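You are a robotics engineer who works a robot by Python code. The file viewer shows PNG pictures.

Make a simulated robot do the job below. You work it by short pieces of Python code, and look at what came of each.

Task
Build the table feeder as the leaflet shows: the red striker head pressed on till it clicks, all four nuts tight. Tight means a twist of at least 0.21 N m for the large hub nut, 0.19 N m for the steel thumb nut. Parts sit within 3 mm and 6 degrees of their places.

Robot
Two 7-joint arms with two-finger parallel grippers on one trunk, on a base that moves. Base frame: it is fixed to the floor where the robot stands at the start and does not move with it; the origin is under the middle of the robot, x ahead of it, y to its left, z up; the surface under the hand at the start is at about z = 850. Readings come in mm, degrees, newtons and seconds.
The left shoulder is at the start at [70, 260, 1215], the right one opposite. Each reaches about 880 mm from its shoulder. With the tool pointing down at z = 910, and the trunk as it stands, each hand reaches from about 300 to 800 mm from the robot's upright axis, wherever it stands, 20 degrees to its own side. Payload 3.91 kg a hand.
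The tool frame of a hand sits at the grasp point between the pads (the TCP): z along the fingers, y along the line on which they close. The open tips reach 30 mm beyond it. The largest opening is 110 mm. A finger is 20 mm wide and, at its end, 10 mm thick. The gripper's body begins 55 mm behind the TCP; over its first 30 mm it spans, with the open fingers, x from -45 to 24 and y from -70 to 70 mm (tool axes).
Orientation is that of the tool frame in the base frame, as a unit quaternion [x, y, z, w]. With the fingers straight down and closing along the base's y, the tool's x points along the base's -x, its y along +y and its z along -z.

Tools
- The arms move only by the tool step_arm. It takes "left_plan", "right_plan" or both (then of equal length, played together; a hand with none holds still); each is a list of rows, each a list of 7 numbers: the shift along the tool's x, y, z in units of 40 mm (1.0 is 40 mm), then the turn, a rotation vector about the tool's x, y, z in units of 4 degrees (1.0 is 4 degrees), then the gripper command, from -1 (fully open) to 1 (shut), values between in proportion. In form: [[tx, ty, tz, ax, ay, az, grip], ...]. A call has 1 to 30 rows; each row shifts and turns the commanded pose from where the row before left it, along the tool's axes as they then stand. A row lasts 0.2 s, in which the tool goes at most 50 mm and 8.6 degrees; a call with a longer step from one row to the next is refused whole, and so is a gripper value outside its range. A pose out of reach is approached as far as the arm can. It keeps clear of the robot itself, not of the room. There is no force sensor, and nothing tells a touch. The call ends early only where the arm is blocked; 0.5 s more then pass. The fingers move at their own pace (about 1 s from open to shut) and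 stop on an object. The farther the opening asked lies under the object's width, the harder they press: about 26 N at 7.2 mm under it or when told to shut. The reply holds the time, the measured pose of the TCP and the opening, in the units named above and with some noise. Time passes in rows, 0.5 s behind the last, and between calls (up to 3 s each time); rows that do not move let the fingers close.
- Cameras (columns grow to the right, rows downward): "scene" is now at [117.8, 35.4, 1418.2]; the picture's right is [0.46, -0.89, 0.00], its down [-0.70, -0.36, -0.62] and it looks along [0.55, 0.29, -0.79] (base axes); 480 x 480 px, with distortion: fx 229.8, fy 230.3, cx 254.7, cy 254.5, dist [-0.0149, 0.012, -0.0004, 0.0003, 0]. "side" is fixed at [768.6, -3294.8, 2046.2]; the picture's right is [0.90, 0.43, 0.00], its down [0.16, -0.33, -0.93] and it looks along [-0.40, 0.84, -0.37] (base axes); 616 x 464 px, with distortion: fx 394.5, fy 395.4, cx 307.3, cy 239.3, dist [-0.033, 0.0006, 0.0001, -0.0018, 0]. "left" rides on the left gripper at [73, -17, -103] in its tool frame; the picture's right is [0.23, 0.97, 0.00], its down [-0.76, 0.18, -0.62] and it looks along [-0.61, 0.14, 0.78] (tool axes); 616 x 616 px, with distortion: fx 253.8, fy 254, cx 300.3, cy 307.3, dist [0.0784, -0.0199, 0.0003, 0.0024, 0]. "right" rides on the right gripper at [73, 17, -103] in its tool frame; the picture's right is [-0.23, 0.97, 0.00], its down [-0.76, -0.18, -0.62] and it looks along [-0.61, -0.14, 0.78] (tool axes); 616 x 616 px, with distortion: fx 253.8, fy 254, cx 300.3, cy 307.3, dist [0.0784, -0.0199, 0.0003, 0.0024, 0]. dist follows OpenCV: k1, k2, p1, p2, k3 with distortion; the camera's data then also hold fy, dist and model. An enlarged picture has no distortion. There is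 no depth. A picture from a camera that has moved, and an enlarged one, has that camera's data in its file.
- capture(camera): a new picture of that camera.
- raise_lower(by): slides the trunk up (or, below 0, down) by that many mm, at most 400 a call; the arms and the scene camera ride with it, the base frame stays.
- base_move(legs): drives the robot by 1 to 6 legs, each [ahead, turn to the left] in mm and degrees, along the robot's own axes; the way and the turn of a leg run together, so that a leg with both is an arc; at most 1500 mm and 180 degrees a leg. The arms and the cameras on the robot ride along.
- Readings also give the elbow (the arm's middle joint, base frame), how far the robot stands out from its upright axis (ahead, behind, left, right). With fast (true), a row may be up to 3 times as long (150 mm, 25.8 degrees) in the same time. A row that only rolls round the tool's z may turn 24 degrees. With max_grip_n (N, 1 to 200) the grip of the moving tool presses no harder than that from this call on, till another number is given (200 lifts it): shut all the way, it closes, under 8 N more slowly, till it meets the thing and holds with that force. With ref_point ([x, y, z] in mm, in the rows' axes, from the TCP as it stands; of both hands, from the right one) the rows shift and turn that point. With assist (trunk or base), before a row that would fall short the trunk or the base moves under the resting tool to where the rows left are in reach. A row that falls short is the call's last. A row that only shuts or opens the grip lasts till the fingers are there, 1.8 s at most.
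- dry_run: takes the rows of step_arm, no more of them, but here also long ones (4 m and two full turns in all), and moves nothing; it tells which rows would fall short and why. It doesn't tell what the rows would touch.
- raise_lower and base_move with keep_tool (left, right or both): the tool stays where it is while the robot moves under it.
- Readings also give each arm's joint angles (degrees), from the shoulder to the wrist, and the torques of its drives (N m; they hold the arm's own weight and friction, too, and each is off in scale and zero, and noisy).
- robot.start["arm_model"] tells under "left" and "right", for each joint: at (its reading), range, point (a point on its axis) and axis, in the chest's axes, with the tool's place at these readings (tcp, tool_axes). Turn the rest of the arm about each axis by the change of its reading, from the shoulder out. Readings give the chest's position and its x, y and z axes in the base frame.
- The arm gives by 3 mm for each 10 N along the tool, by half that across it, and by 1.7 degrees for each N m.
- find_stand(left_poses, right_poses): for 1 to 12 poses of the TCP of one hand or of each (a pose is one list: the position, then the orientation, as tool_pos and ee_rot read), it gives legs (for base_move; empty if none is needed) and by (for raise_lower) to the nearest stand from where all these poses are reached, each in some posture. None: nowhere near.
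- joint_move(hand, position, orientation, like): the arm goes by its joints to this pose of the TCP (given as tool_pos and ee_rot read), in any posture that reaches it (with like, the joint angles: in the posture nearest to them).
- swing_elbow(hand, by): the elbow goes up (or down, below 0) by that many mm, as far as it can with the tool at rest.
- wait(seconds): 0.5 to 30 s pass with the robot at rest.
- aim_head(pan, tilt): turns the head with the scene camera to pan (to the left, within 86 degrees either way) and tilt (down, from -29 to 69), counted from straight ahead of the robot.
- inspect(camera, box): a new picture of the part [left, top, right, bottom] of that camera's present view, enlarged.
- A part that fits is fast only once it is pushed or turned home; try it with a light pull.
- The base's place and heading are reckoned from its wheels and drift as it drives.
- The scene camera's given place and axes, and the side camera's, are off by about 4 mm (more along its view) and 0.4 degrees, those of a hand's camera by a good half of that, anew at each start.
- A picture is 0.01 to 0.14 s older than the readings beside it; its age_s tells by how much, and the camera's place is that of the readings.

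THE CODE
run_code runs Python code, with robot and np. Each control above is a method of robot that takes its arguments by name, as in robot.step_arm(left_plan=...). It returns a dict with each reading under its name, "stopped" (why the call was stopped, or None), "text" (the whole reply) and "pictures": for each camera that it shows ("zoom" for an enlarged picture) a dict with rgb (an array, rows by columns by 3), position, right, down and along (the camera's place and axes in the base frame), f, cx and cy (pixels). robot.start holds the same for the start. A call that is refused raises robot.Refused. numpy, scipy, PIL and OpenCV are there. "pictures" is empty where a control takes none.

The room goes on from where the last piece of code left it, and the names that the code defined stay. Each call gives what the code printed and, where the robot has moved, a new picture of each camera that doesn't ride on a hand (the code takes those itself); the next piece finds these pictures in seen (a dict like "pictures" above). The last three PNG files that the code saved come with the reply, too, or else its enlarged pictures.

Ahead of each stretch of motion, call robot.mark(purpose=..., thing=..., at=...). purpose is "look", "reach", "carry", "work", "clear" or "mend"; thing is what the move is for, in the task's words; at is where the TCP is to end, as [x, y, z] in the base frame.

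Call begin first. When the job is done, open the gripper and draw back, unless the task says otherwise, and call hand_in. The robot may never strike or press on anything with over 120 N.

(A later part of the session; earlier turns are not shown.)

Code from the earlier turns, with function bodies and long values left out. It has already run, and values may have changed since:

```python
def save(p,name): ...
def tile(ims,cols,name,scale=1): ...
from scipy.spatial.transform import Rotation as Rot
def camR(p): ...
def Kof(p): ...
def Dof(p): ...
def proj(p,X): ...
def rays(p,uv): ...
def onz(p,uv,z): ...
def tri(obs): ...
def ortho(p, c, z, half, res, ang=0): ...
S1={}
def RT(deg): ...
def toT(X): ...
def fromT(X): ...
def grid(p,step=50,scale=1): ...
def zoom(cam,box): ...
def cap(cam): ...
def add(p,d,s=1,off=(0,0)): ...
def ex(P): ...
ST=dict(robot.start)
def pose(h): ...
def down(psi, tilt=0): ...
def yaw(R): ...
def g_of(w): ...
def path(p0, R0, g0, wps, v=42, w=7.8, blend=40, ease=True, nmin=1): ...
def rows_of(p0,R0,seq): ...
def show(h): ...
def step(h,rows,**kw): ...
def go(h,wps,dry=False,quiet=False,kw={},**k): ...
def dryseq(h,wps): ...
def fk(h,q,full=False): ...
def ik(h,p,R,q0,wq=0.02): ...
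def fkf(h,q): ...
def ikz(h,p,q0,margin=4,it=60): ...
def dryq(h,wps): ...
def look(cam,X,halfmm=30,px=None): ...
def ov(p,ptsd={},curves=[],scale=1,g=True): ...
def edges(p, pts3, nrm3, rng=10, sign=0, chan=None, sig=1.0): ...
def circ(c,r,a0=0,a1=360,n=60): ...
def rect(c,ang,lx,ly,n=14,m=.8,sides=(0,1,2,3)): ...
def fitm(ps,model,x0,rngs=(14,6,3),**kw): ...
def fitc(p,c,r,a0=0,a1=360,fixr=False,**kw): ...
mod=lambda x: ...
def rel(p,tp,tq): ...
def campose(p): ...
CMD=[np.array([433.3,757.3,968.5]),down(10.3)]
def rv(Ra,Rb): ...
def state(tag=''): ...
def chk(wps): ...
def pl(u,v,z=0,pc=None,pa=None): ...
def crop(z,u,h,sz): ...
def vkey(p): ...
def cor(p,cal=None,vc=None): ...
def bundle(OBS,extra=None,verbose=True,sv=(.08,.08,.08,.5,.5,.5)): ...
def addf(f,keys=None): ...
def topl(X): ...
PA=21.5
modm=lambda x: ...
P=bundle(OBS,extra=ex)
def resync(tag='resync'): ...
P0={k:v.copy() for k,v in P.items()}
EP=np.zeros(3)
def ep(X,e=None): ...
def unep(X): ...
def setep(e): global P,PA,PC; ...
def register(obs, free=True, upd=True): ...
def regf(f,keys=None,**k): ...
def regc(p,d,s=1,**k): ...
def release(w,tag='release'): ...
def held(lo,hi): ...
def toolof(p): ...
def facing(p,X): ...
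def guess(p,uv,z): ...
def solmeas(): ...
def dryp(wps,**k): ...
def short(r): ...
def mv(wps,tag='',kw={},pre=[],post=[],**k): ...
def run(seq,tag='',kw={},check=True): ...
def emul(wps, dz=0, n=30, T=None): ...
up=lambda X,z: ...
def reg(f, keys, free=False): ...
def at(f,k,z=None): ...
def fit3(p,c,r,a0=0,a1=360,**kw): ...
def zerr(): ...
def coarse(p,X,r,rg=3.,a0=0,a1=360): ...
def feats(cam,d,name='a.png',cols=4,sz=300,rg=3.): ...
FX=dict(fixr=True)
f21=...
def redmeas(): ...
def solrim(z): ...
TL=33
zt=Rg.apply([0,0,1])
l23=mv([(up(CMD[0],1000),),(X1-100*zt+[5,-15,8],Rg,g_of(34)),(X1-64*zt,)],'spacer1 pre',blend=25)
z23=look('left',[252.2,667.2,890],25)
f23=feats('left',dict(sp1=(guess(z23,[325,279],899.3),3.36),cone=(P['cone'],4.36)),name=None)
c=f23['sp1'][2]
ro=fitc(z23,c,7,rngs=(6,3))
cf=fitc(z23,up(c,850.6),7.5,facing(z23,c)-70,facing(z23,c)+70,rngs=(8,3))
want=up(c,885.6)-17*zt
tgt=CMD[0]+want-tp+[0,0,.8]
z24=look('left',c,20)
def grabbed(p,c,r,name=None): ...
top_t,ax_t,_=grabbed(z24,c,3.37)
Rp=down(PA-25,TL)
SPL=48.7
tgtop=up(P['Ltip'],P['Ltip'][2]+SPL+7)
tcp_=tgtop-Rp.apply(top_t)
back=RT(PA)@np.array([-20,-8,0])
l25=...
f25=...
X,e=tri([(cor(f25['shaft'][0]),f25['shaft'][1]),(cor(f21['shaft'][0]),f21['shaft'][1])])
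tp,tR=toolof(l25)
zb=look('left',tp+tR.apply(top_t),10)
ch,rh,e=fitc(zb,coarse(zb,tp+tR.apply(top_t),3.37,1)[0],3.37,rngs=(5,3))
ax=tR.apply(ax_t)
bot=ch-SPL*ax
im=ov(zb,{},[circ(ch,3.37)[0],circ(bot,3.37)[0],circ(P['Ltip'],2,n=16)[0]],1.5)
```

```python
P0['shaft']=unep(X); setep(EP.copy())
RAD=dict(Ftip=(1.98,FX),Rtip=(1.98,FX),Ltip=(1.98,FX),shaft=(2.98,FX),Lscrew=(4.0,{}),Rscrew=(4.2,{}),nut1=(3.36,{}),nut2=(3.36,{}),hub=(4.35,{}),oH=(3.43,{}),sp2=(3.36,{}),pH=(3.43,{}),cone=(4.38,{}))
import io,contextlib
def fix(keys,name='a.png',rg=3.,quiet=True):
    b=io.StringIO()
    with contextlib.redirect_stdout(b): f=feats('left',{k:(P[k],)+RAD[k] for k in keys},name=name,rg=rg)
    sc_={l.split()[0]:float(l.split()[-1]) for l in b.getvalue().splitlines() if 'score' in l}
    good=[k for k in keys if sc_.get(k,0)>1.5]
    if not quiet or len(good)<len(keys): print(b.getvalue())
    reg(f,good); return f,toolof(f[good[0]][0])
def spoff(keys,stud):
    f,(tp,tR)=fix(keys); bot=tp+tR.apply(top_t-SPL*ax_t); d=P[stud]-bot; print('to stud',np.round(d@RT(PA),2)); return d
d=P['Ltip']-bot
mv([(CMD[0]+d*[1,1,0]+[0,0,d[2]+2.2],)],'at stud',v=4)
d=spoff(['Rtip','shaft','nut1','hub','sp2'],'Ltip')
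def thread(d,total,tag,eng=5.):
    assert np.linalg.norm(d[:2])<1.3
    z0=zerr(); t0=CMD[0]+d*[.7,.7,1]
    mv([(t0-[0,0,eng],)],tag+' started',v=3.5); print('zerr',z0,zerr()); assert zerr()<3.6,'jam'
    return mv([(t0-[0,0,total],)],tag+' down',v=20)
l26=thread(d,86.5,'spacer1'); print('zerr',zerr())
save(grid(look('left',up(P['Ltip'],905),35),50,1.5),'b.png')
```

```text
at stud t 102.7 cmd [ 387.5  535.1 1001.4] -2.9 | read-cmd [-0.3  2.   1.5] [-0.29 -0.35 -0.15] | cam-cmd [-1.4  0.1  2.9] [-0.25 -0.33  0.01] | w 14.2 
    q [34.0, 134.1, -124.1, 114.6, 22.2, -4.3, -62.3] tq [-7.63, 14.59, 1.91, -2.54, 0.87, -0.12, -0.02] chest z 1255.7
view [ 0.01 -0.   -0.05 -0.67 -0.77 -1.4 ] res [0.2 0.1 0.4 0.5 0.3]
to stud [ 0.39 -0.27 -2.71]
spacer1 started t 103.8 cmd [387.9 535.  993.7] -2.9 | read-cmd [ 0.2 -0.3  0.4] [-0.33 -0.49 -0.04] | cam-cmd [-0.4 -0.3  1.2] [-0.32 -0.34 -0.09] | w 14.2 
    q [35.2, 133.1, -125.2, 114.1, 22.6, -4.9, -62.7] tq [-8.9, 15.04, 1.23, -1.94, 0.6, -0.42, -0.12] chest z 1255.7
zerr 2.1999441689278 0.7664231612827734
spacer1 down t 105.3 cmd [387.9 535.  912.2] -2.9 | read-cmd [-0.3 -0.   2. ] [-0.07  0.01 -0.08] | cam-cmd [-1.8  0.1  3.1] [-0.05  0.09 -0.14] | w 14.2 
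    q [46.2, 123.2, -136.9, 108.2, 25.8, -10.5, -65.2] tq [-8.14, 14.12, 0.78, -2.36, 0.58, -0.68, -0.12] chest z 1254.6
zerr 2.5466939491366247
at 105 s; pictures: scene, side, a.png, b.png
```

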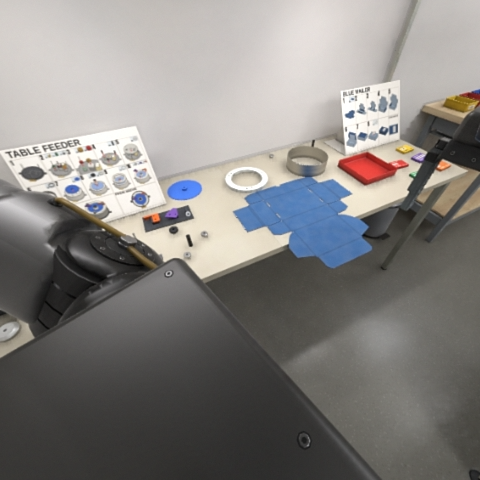

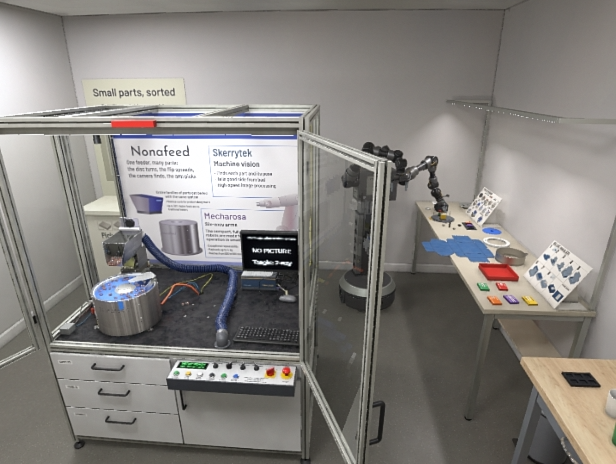

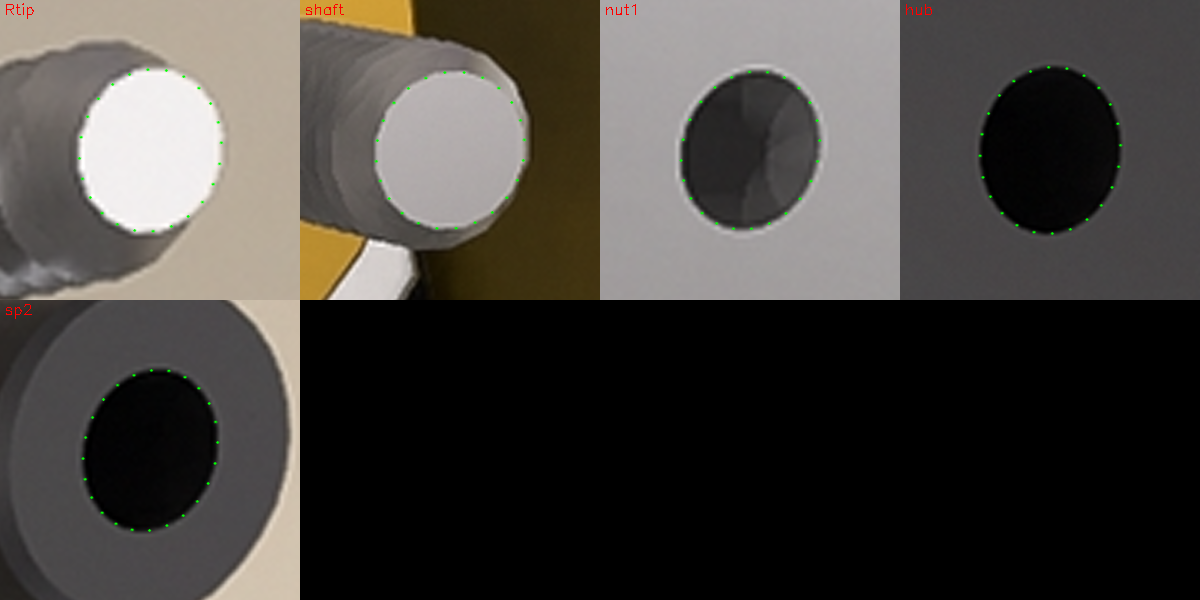

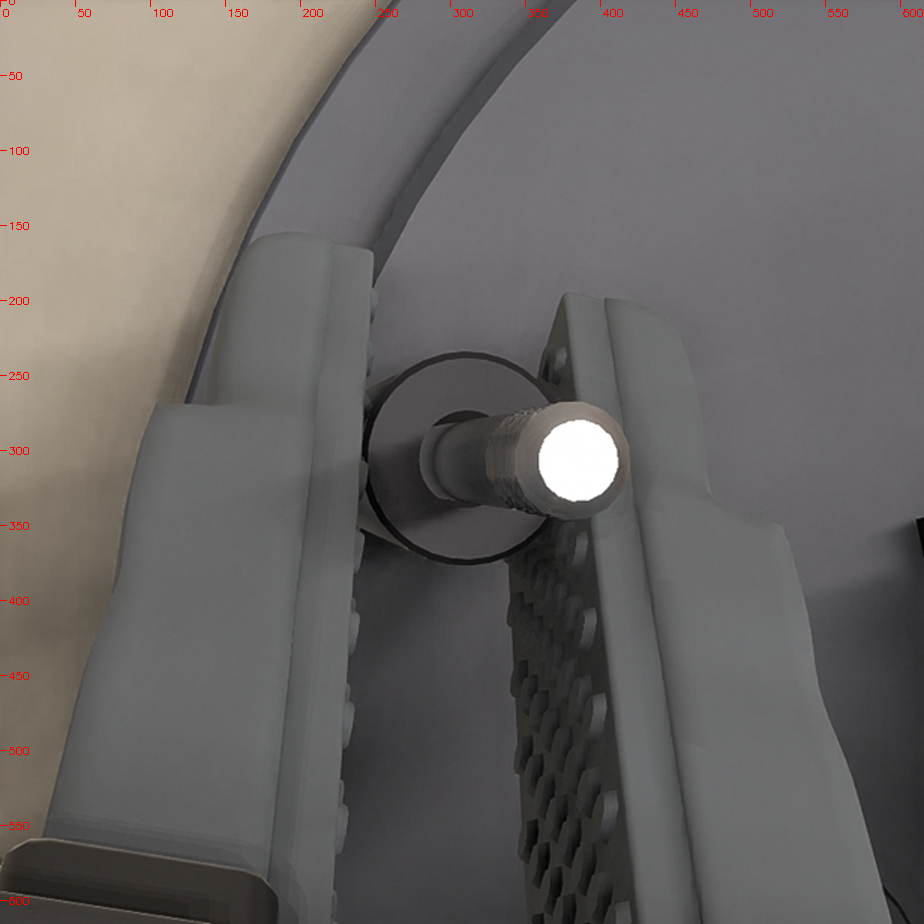

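```python
robot.mark(purpose='clear',thing='black spacer',at=[388,535,1000])
release(28)
S=P['sp2']
robot.mark(purpose='reach',thing='black spacer',at=[S[0],S[1],908])
l27=mv([(up(CMD[0],1003),),(up(S+[0,30,0],1003),down(90),g_of(36)),(up(S,975),),(up(S,942),)],'spacer2 hover',blend=28)
f27=feats('left',dict(sp2=(S,3.37)),name='a.png')
z27=look('left',S-[0,0,25],25); c=f27['sp2'][2]
cf=fitc(z27,up(c,850.6),7.45,facing(z27,c)-70,facing(z27,c)+70,rngs=(8,3),fixr=True); print('foot',cf,'tool',toolof(l27)[0])
```

```text
release t 105.8 cmd [387.9 535.  912.2] -2.9 | read-cmd [0.9 1.4 2.5] [-0.07  0.01 -0.08] | cam-cmd [0.2 1.2 2.9] [ 0.08 -0.05 -0.12] | w 28.1 
    q [46.2, 123.1, -137.0, 108.2, 25.8, -10.5, -65.2] tq [-7.34, 13.04, 1.46, -1.83, 1.1, -0.09, -0.05] chest z 1253.8
spacer2 hover t 109.9 cmd [477.  237.4 942. ] 90.0 | read-cmd [ 0.3 -0.1  0.9] [-0.16 -0.32 -0.32] | cam-cmd [-0.2  0.4  1.3] [-0.09 -0.15 -0.25] | w 36.4 
    q [-19.0, 114.5, -27.1, 107.2, -38.7, 9.7, 73.2] tq [9.03, 18.49, 4.55, -1.35, -0.01, -0.09, -0.08] chest z 1254.2
sp2 [476.27 238.25 899.27] d [-0.73  0.88] r 3.34 (0.01, 60) score 3.17
foot (array([476.116, 238.376, 850.6  ]), 7.45, (0.05, 60)) tool [476.793 237.765 943.257]
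at 110 s; pictures: scene, side, a.png
```

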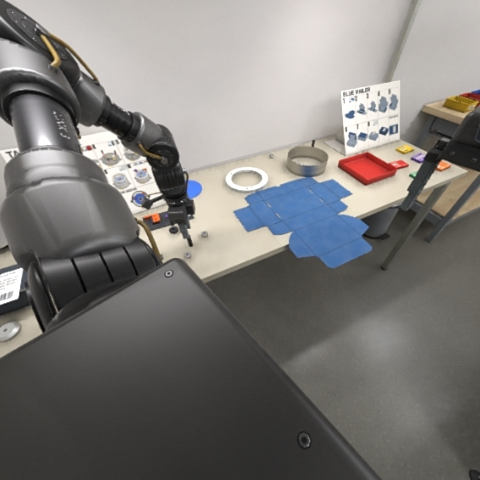

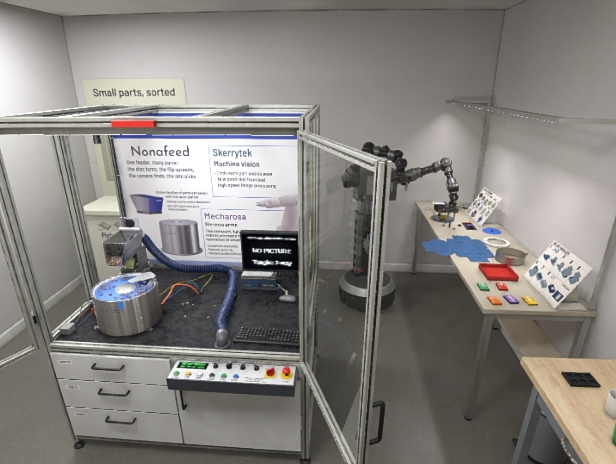

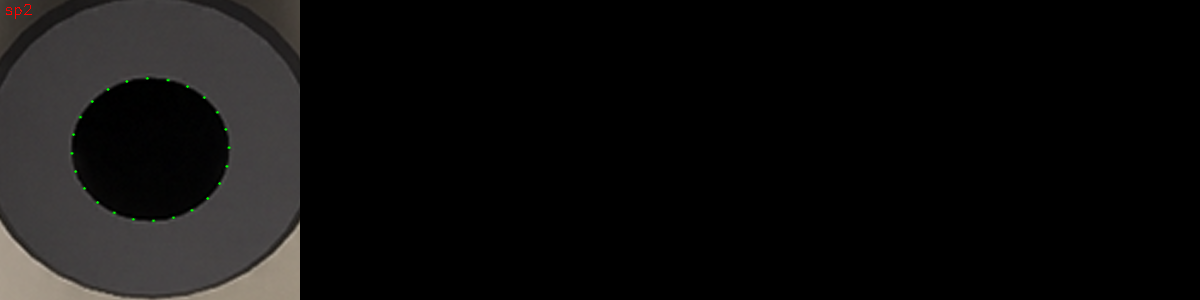

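```python
def sp_inhand(p):
    tp,tR=toolof(p); z=look('left',tp+tR.apply([0,0,28]),20); fa=facing(z,tp)
    c0,_=coarse(z,tp+tR.apply([0,0,SPZ]),3.36,3); ct,rt,e=fitc(z,c0,3.36,rngs=(4,3))
    cf,rf,e2=fitc(z,ct-[0,0,SPL],7.45,fa-60,fa+60,rngs=(10,4,3),fixr=True)
    best=None
    for dz in np.arange(-3,3.01,.1):
        a_=onz(cor(z),proj(cor(z),ct),ct[2]+dz)[0]; b_=onz(cor(z),proj(cor(z),cf),cf[2]+dz)[0]; err=np.linalg.norm((a_-b_)[:2])
        sc_=(a_[2]-cor(z)['position'][2])/(ct[2]-cor(z)['position'][2])
        cost=(err/.12)**2+((rt*sc_-3.36)/.015)**2+(dz/.9)**2
        if best is None or cost<best[0]: best=(cost,dz,a_,b_,err,rt*sc_)
    _,dz,a_,b_,err,rr=best; print('dz',round(dz,1),'mismatch',round(err,2),'r',round(rr,3),e,e2)
    save(ov(z,{},[circ(ct,rt)[0],circ(cf,rf)[0]],1.5),'b.png')
    top=tR.inv().apply(a_-tp); bot=tR.inv().apply(b_-tp); print('top',top,'bot',bot); return top,(top-bot)/SPL
l28=mv([(CMD[0]+[-.6,.5,908-CMD[0][2]],None,g_of(30))],'grip spacer2',v=18,post=[1]); held(12,16)
SPZ=908+1.2-899.3
top_t,ax_t=sp_inhand(l28)
Rp=down(100); tcp_=P['Rtip']+[0,0,7]-Rp.apply(top_t-SPL*ax_t)-[0,0,1]
robot.mark(purpose='carry',thing='black spacer',at=[float(x) for x in tcp_-[0,0,94]])
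l29=mv([(up(CMD[0],1040),),(up(tcp_,1042),Rp),(tcp_,)],'spacer2 over stud',blend=20)
d=spoff(['Ftip','shaft','Rscrew','nut1','hub','oH','nut2'],'Rtip')
save(grid(l29,50,1.5),'c.png')
```

```text
grip spacer2 t 111.8 cmd [476.4 237.9 908. ] 90.0 | read-cmd [-1.2  0.8  1.4] [-0.08 -0.24 -0.32] | cam-cmd [-0.6  0.3  1.3] [-0.03 -0.21 -0.32] | w 14.0 
    q [-24.5, 110.2, -23.0, 105.1, -38.8, 6.5, 71.7] tq [8.72, 18.1, 4.48, -0.81, -0.15, 0.04, -0.1] chest z 1254.2
dz 0.3 mismatch 0.47 r 3.346 (0.02, 60) (0.01, 60)
top [-0.935 -0.26   9.599] bot [-0.684 -0.029 58.301]
spacer2 over stud t 114.3 cmd [ 451.9  396.4 1015. ] 100.0 | read-cmd [-1.6  1.8  1.4] [ 0.01 -0.16 -0.18] | cam-cmd [-3.2  1.4  1.5] [-0.11 -0.05 -0.18] | w 14.0 
    q [13.5, 126.0, -69.3, 107.2, -31.8, 20.7, 64.7] tq [1.19, 20.41, 3.73, -2.25, -0.07, -0.07, -0.06] chest z 1254.3
Ftip [302.72 416.78 950.67] d [-1.71  0.57] r 1.98 (0.22, 49) score 1.98
shaft [382.7 449.6 947.5] d [-1.86  0.74] r 2.98 (0.24, 60) score 3.14
Rscrew [426.41 339.82 857.39] d [-1.9   0.43] r 4.31 (0.23, 57) score 3.36
nut1 [421.78 243.12 863.26] d [-1.98  0.01] r 3.34 (0.01, 60) score 3.49
hub [556.52 305.55 863.38] d [ 2.   -0.81] r 4.36 (0.92, 47) score 0.17
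oH [608.19 379.86 871.17] d [-1.77  0.24] r 3.44 (0.01, 60) score 3.49
nut2 [522.56 190.01 863.27] d [1.03 0.5 ] r 3.22 (0.65, 50) score 0.11

view [ 0.12  0.03  0.01  1.93 -0.69  0.12] res [1.1 2.4 0.4 1.  0.7]
to stud [ 0.91 -1.19 -7.61]
at 114 s; pictures: scene, side, b.png, a.png, c.png
```

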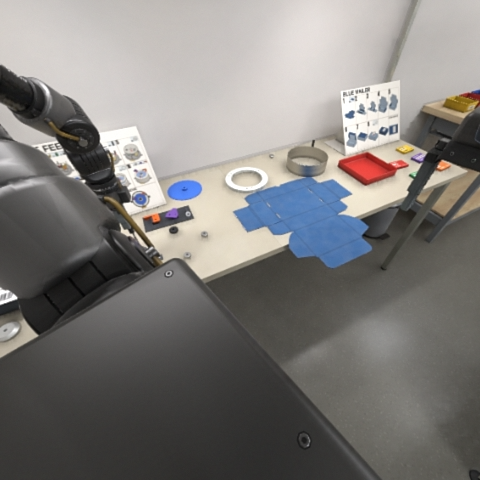

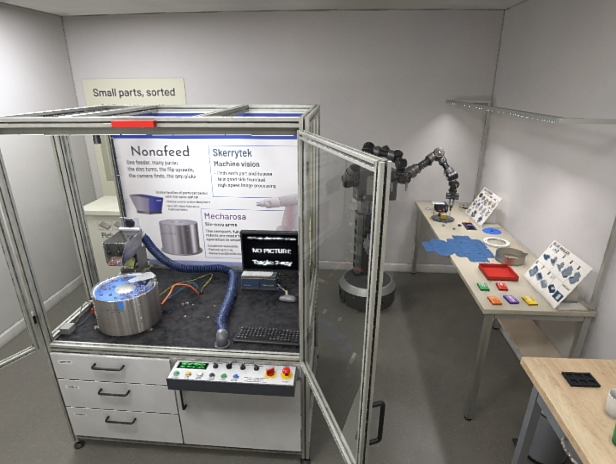

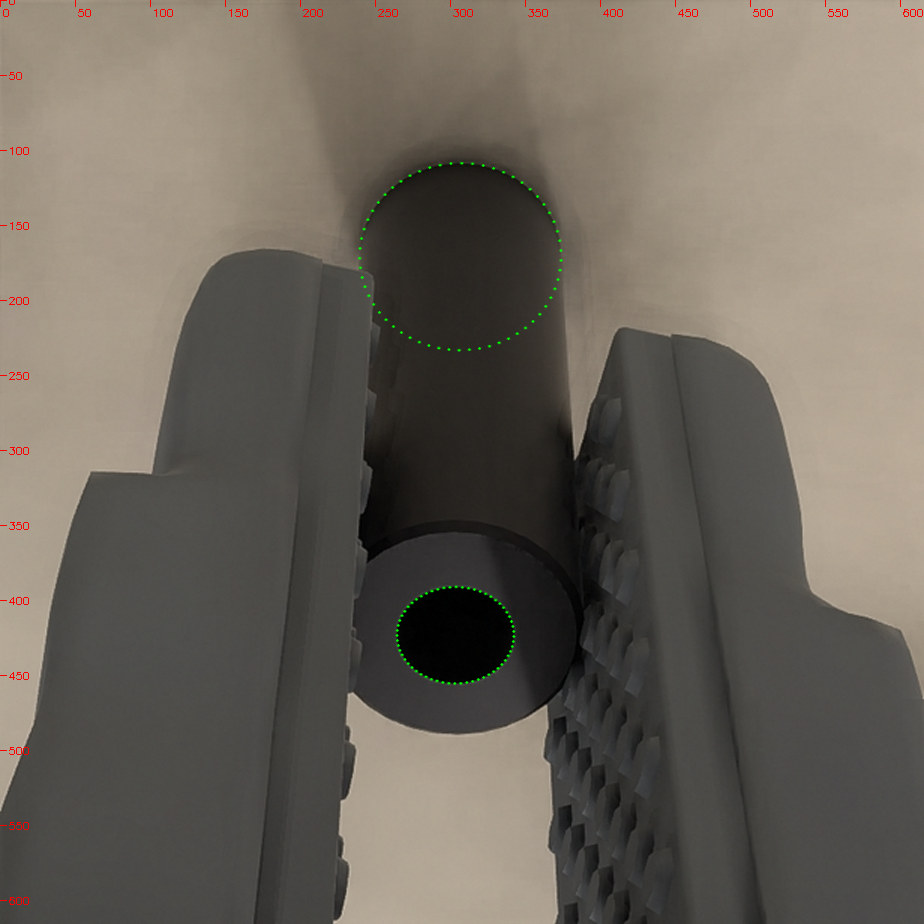

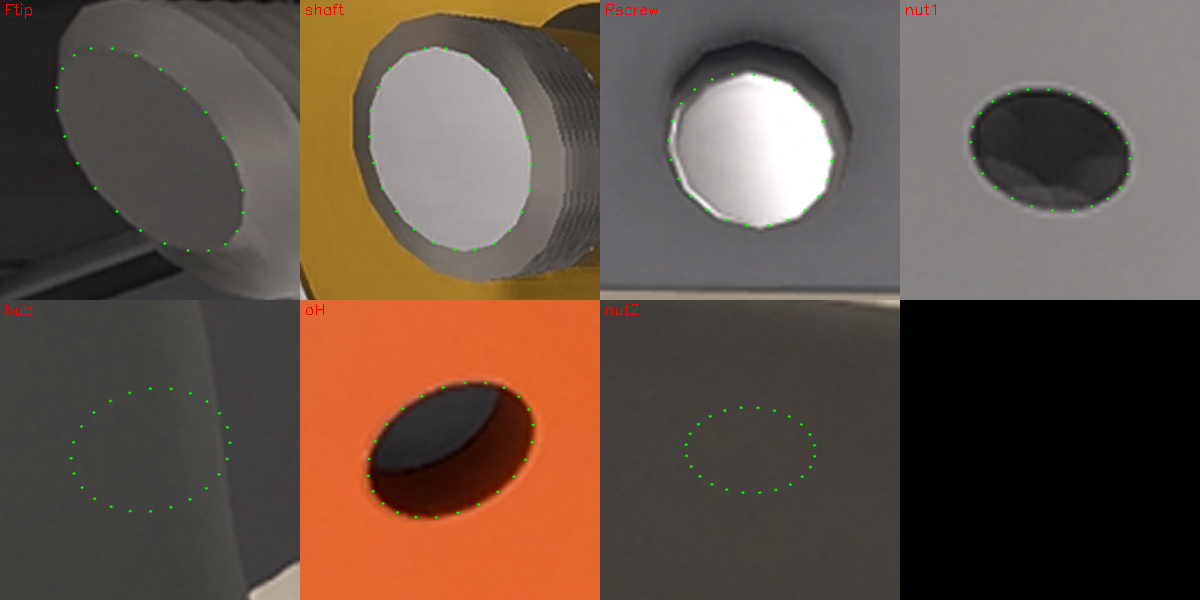

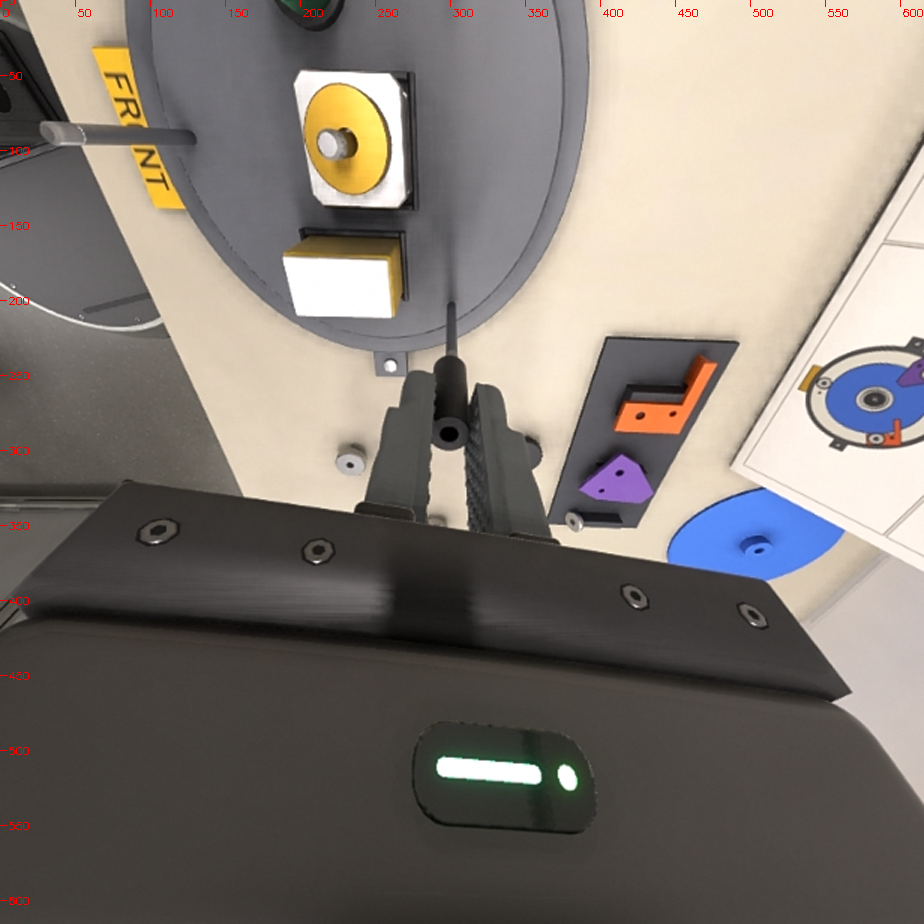

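```python
Ztray2=[look('left',P['oH'],45),look('left',P['pH'],45),look('left',P['wash'],25),look('left',P['disc'],40)]
mv([(CMD[0]+d*[1,1,0]+[0,0,d[2]+2.2],)],'at stud',v=4)
d=spoff(['Ftip','shaft','Rscrew','nut1','oH'],'Rtip')
l30=thread(d,86.7,'spacer2'); print('zerr',zerr())
save(grid(look('left',up(P['Rtip'],905),45),50,1.5),'b.png')
```

```text
at stud t 115.5 cmd [ 453.2  395.6 1009.6] 100.0 | read-cmd [-0.3  1.3  1.4] [ 0.01 -0.16 -0.18] | cam-cmd [-2.2  0.5  1.7] [-0.13 -0.09 -0.19] | w 14.0 
    q [13.3, 125.2, -69.2, 106.8, -31.9, 20.3, 64.7] tq [1.9, 20.8, 3.76, -2.11, -0.08, 0.08, -0.06] chest z 1254.3
view [ 0.13  0.07  0.01  1.55 -0.06  0.23] res [1.1 2.3 0.3 0.9 0.9]
to stud [-0.56  0.52 -2.57]
spacer2 started t 116.6 cmd [ 452.7  395.8 1002. ] 100.0 | read-cmd [-2.3  2.   2.3] [ 0.1  -0.24 -0.18] | cam-cmd [-1.7 -0.4  1. ] [-0.05 -0.26 -0.22] | w 14.0 
    q [13.4, 124.5, -69.6, 107.0, -31.6, 19.0, 64.9] tq [2.04, 18.94, 3.77, -1.13, 0.16, 0.44, 0.01] chest z 1256.2
zerr 1.5898763095414097 1.6520974707334517
spacer2 down t 118.3 cmd [452.7 395.8 920.3] 100.0 | read-cmd [-0.7  1.2  1.7] [-0.06 -0.25 -0.18] | cam-cmd [-2.4  2.2  2.5] [-0.01 -0.17 -0.13] | w 14.0 
    q [13.1, 114.0, -73.7, 102.7, -28.4, 12.1, 64.1] tq [2.14, 18.45, 3.73, 0.32, 0.3, 0.71, -0.07] chest z 1256.3
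zerr 2.1029920361197583
at 118 s; pictures: scene, side, a.png, b.png
```

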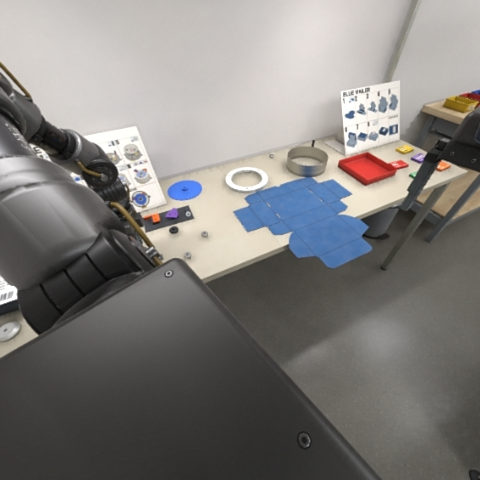

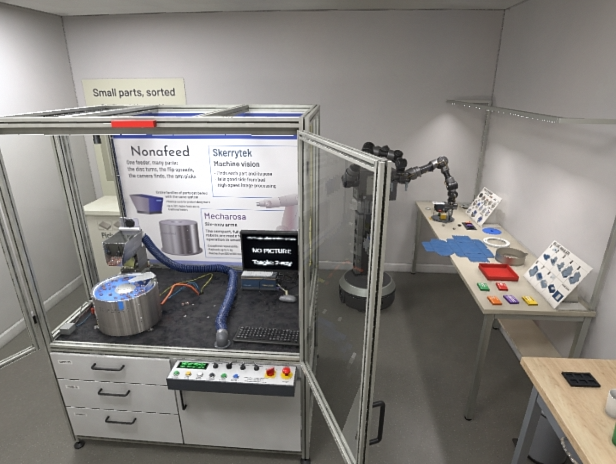

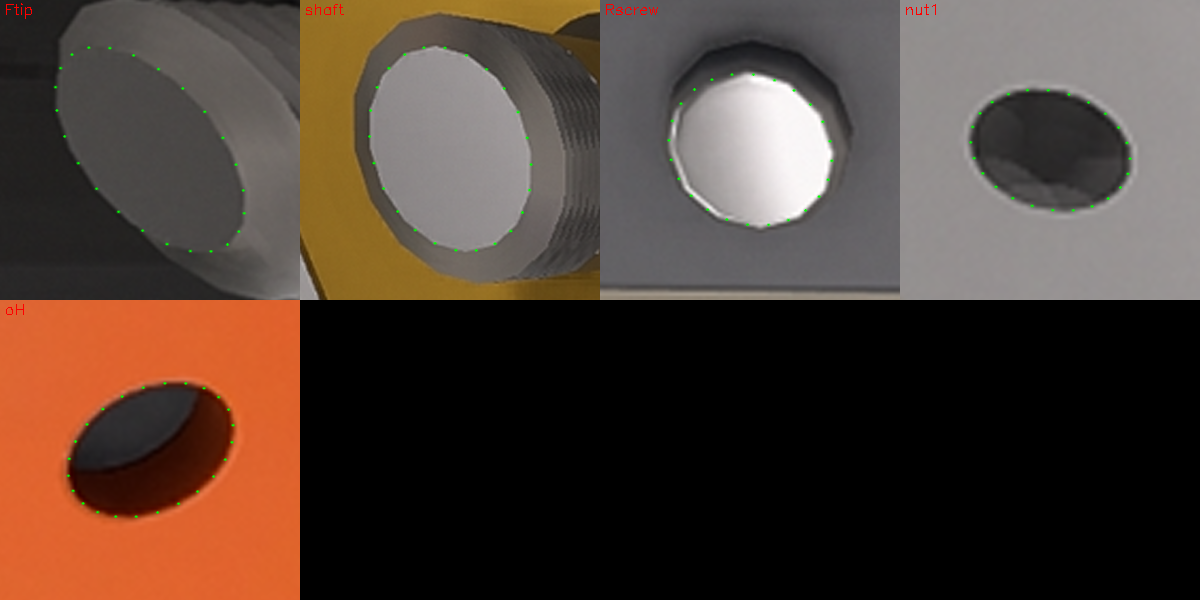

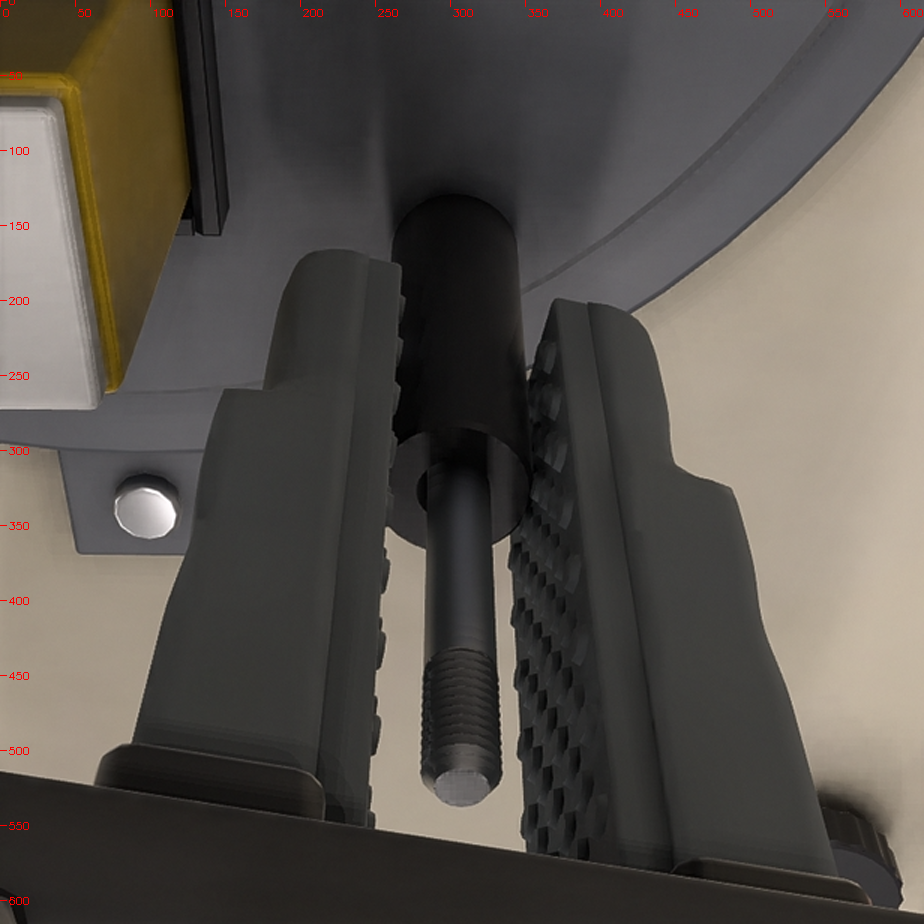

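```python
robot.mark(purpose='clear',thing='black spacer',at=[453,396,1015])
release(26)
l31=mv([(up(CMD[0],1015),None,g_of(26))],'up',v=36)
s2=look('scene',ep(fromT([850,-720,880])),px=40); save(grid(s2,50,2),'a.png'); save(grid(S1['shell'],50,2),'b.png')
```

```text
release t 119.1 cmd [452.7 395.8 920.3] 100.0 | read-cmd [-1.6  0.6  1.2] [ 0.01 -0.16 -0.18] | cam-cmd [-2.  -0.6  1.9] [-0.08 -0.15 -0.18] | w 25.8 
    q [13.1, 113.9, -73.7, 102.9, -28.4, 11.9, 64.2] tq [1.83, 21.39, 3.74, -1.51, -0.16, 0.07, 0.01] chest z 1256.2
up t 120.4 cmd [ 452.7  395.8 1015. ] 100.0 | read-cmd [-1.3  1.3  0.8] [-0.06 -0.25 -0.18] | cam-cmd [-1.6  1.9  2.2] [-0.12 -0.25 -0.22] | w 25.8 
    q [12.9, 126.4, -69.0, 107.4, -31.4, 20.8, 65.1] tq [1.26, 19.3, 3.41, -2.72, -0.09, 0.15, -0.07] chest z 1254.1
at 120 s; pictures: scene, side, a.png, b.png
```

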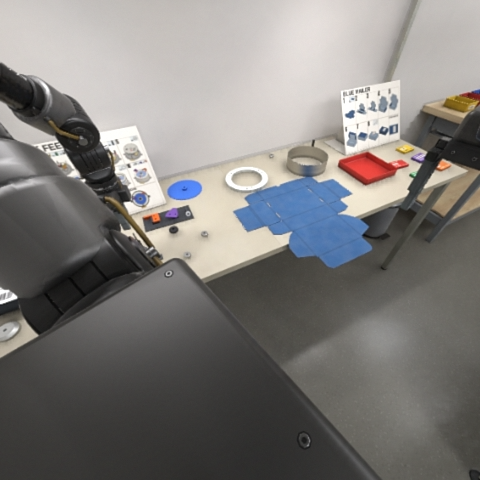

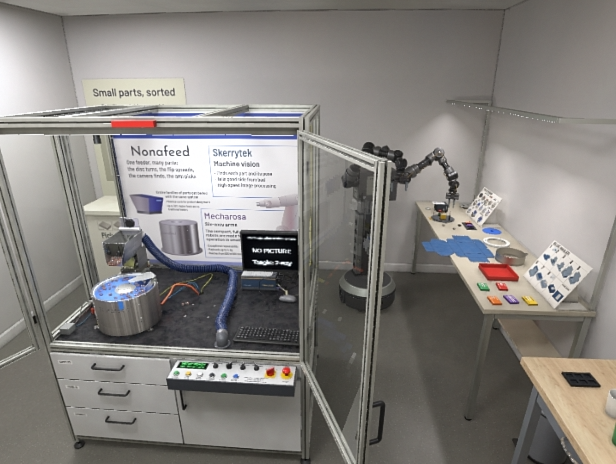

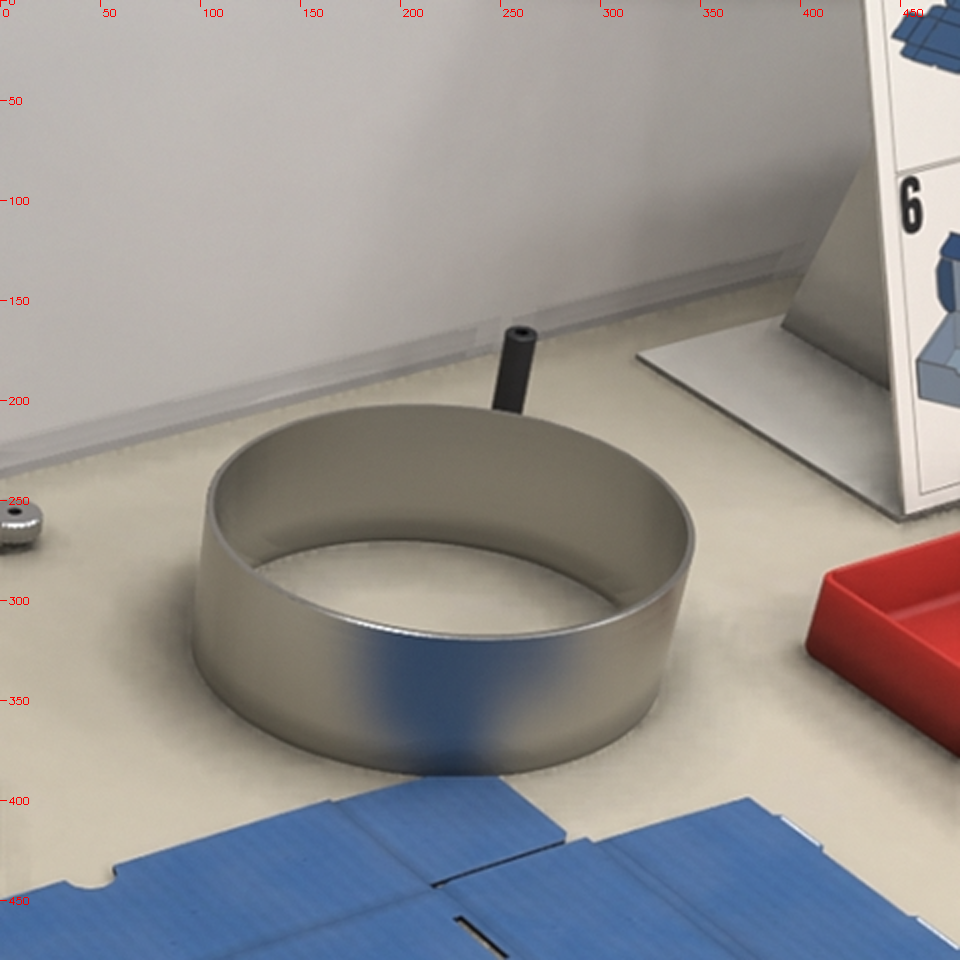

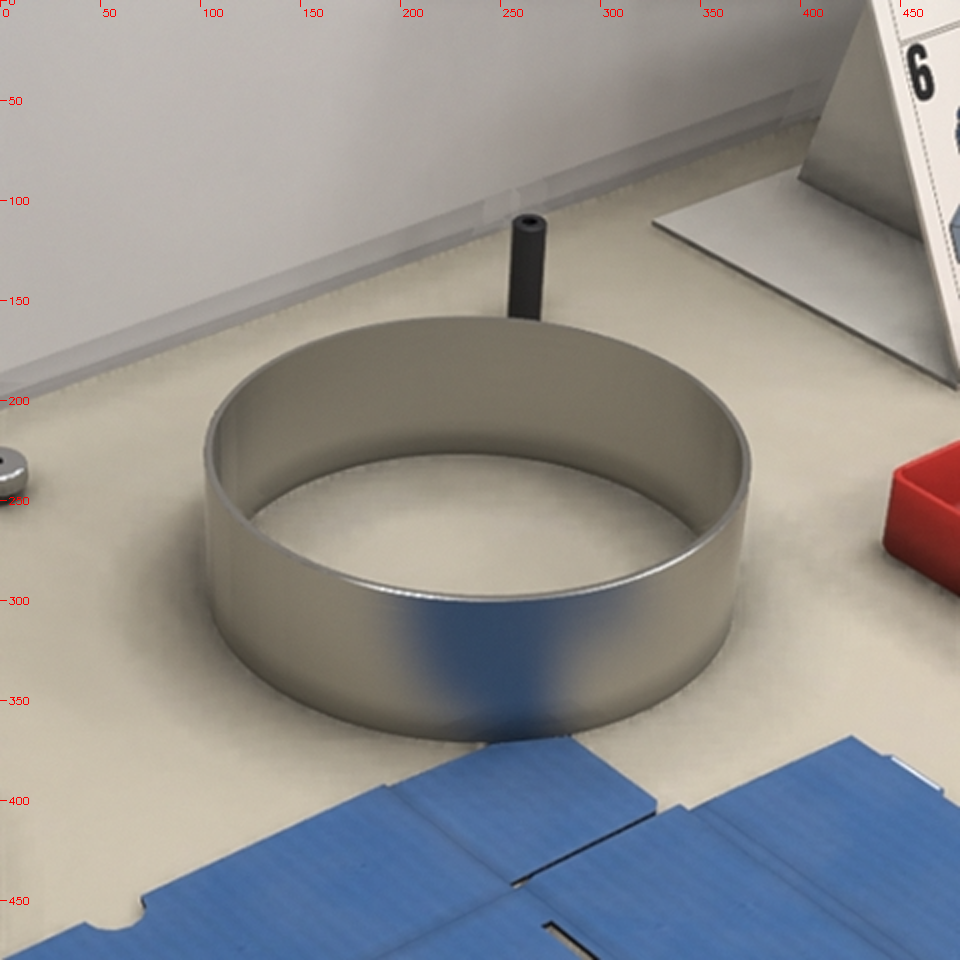

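```python
Sa=S1['shell']
def both(u2,u1,z):
    a=unep(guess(s2,np.array(u2)/2-.25,z)); b=guess(Sa,np.array(u1)/2-.25,z); return np.round(toT(a),1),np.round(toT(b),1)
print('sp3',both([521,332],[529,221],899.3)); print('nut3',both([15,511],[-1,461],863.3))
print('sheet corner',both([637,356],[653,223],851)); print('wall',both([200,428],[200,340],850.6),both([700,300],[700,165],850.6)); print('board foot',both([903,518],[958,388],851))
for zz in [908,912,916]:
    q=guess(Sa,[[205/2,455/2]],zz),guess(Sa,[[751/2,465/2]],zz),guess(Sa,[[480/2,316/2]],zz),guess(Sa,[[480/2,601/2]],zz)
    cc=np.mean(q,0); print(zz,toT(cc),[round(float(np.linalg.norm(x-cc)),1) for x in q])
q=guess(Sa,[[480/2,741/2]],850.6),guess(Sa,[[470/2,453/2]],850.6); print(toT(np.mean(q,0)),np.linalg.norm(q[0]-q[1])/2)
P0['sp3']=guess(Sa,np.array([529,221])/2-.25,899.3); setep(EP.copy())
def rob(): x,y,h=ST['robot x, y, heading']; return np.array([x,y,0.]),h
def after(legs):
    p,h=rob()
    for a_,t_ in legs:
        c_=a_*np.sinc(np.radians(t_)/2/np.pi); p=p+c_*RT(h+t_/2)[:,0]; h+=t_
    return p,h
def Tof(legs):
    p0,h0=rob(); p1,h1=after(legs); Q=Rot.from_rotvec([0,0,np.radians(h0-h1)])
    def T(X,R): return p0+Q.apply(X-p1),(None if R is None else Q*R)
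    return T
def tpose(legs): p,h=after(legs); return np.round(toT(unep(p))[:2]),round(h-PA,1),'shoulder',np.round(toT(unep(p+RT(h)@[70,260,0]))[:2])
S=P['sp3']
for L in [860,900]:
  for dz in [-60,-95]:
    print(L,dz,tpose([[L,0]]),emul([(up(S,1000),down(170)),(up(S,908),),(up(S,1010),),(up(S-[200,-100,0],1020),down(112))],dz,T=Tof([[L,0]])))
for dz in [-60,-95]: print(dz,emul([(up(P['Ftip'],1040),down(112)),(up(P['Ftip'],920),),(up(P['Ftip'],1015),)],dz,T=Tof([[60,0]])))
```

```text
sp3 (array([ 927.5, -796.6,  899.3]), array([ 929.2, -797.2,  899.3]))
nut3 (array([ 951.2, -542.1,  863.3]), array([ 951.6, -543.8,  863.3]))
sheet corner (array([ 965.1, -907.8,  851. ]), array([ 966.8, -907.6,  851. ]))
wall (array([1002.3, -675.3,  850.6]), array([1003. , -677.3,  850.6])) (array([1001.5, -977.5,  850.6]), array([ 998.8, -967.1,  850.6]))
board foot (array([ 777.1, -910. ,  851. ]), array([ 777.4, -907.7,  851. ]))
908 [ 784.407 -649.419  908.   ] [100.2, 99.0, 104.6, 96.1]
912 [ 779.322 -644.983  912.   ] [99.4, 98.3, 103.8, 95.4]
916 [ 774.238 -640.547  916.   ] [98.6, 97.5, 103.0, 94.7]
[ 783.455 -649.916  850.6  ] 97.82291016567422
860 -60 (array([  60., -650.]), np.float64(-75.3), 'shoulder', array([ 329., -652.])) ok
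860 -95 (array([  60., -650.]), np.float64(-75.3), 'shoulder', array([ 329., -652.])) ok
900 -60 (array([  70., -689.]), np.float64(-75.3), 'shoulder', array([ 339., -691.])) ok
900 -95 (array([  70., -689.]), np.float64(-75.3), 'shoulder', array([ 339., -691.])) ok
-60 ok
-95 ok
at 120 s; pictures: scene, side
```

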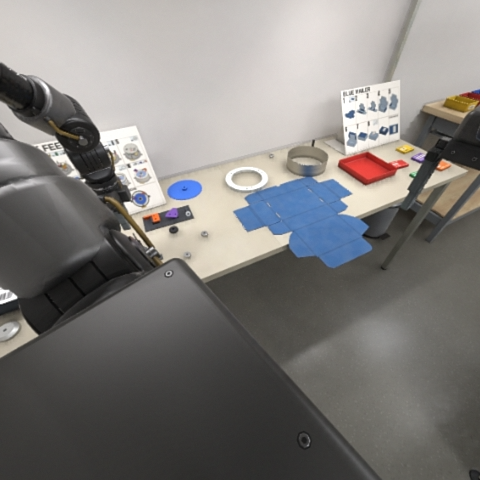

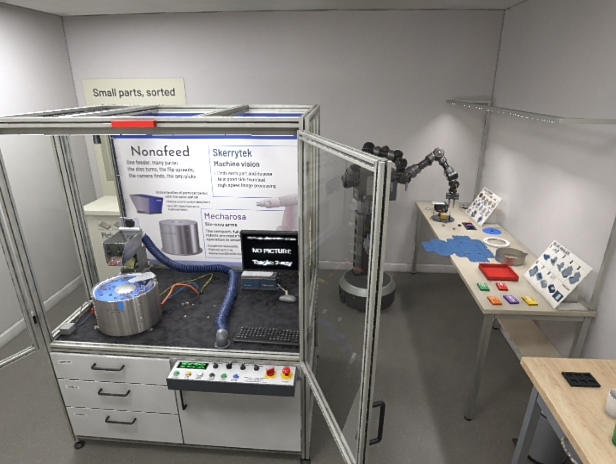

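```python
t=emul([(up(S,1000),down(170)),(up(S,908),),(up(S,1010),),(up(S-[200,-100,0],1020),down(112))],0,T=Tof([[900,0]])); print(t)
robot.mark(purpose='reach',thing='third black spacer',at=[S[0],S[1],908])
L=900 if t=='ok' else 870
ST.update(robot.base_move(legs=[[L,0]])); l32=resync()
save(grid(l32,50,1.5),'a.png')
s3=look('scene',P['sp3'],px=40); save(ov(s3,dict(sp3=P['sp3']),[],1.5),'b.png')
```

```text
ok
robot [311.3, -596.9, -52.8] T [  70. -670.] stop None
resync t 125.8 cmd [ 970.6 -299.6 1015.8] 100.5 | read-cmd [-0.2  0.3  0.6] [0.04 0.07 0.05] | cam-cmd [ 0.2 -0.3  1.2] [-0.04 -0.07 -0.05] | w 25.8 
    q [12.9, 126.3, -69.0, 107.3, -31.4, 20.8, 65.0] tq [1.07, 19.84, 3.67, -2.43, -0.05, -0.01, -0.1] chest z 1253.1
at 126 s; pictures: scene, side, a.png, b.png
```

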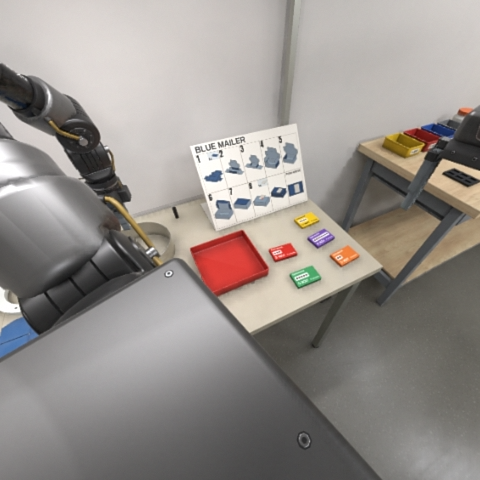

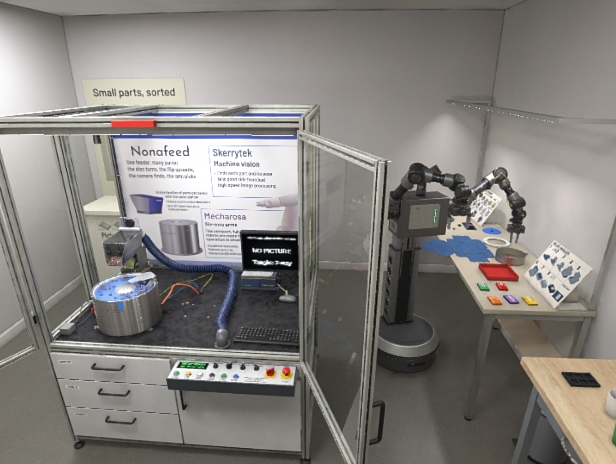

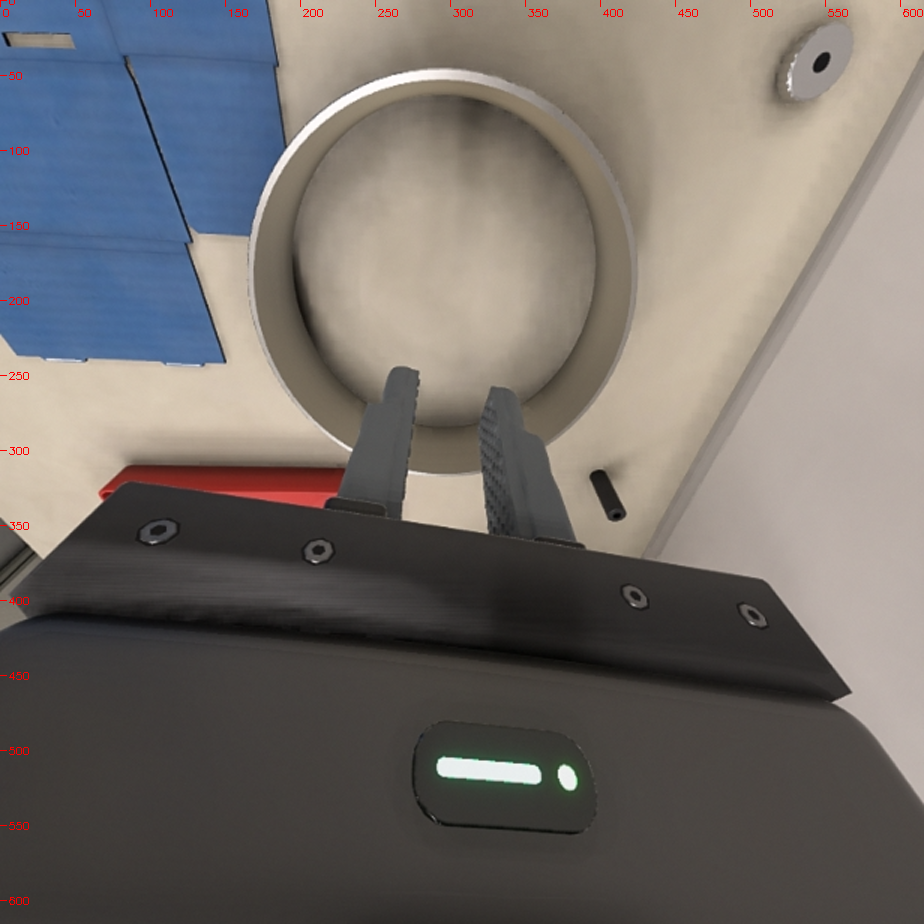

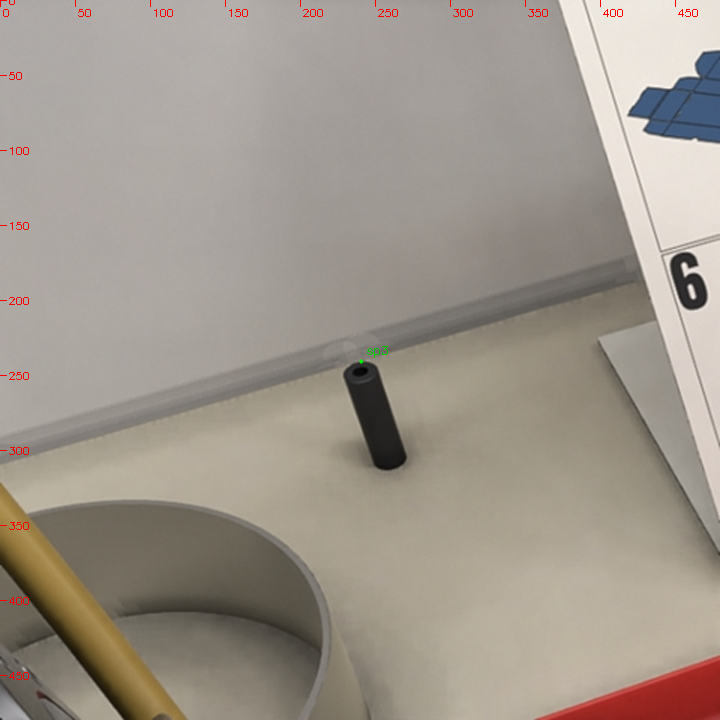

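```python
S=guess(l32,[617/1.5,514/1.5],899.3); N3=guess(l32,[822/1.5,62/1.5],863.3)
f32=feats('left',dict(sp3=(S,3.36),nut3=(N3,3.36)))
S=f32['sp3'][2]; print(toT(unep(S)),toT(unep(f32['nut3'][2])),'scene',toT(unep(guess(s3,[360/1.5,372/1.5],899.3))))
print('wall',toT(unep(onz(cor(l32),np.array([[640,557],[780,300],[900,80]])/1.5,850.6))))
zS=zoom('left',[150,30,450,330]); SC=guess(l32,[445/1.5,290/1.5],850.6)
SC=ep(fromT([783.5,-650,850.6]))+(S-P['sp3'])*[1,1,0]
cb,rb,e=fitc(zS,SC,98,rngs=(14,6,3)); print('inner foot',cb,rb,e)
for zz in [907,908.6,910]:
    ci,ri_,e=fitc(zS,up(cb,zz),rb,rngs=(5,3),sign=1); co,ro,e2=fitc(zS,up(cb,zz),rb+3,rngs=(5,3),sign=-1); print(zz,'inner top',ci,ri_,e,'outer',co,ro,e2)
save(ov(zS,{},[circ(cb,rb)[0],circ(ci,ri_)[0],circ(co,ro)[0]],2),'b.png')
```

```text
sp3 [1157.18 -389.03  899.3 ] d [ 1.03 -1.43] r 3.33 (0.02, 60) score 2.69
nut3 [1082.48 -144.37  863.3 ] d [-0.13 -0.14] r 3.36 (0.01, 60) score 3.55
[ 923.026 -795.654  899.3  ] [ 946.21  -540.889  863.3  ] scene [ 921.576 -795.013  899.3  ]
wall [[ 997.808 -910.673  850.6  ]
 [ 996.071 -644.224  850.6  ]
 [ 995.141 -544.753  850.6  ]]
inner foot [ 969.399 -305.782  850.6  ] 96.40934909802743 (0.37, 51)
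907 inner top [ 970.087 -307.419  907.   ] 98.2300382363802 (0.07, 45) outer [ 970.28  -307.195  907.   ] 100.79678000513078 (0.32, 35)
908.6 inner top [ 969.868 -306.832  908.6  ] 97.48276845614487 (0.04, 45) outer [ 970.034 -306.616  908.6  ] 100.01050281855304 (0.35, 34)
910 inner top [ 969.684 -306.327  910.   ] 96.82963599469703 (0.07, 46) outer [ 969.839 -306.129  910.   ] 99.3459605394287 (0.38, 34)
at 126 s; pictures: a.png, b.png
```

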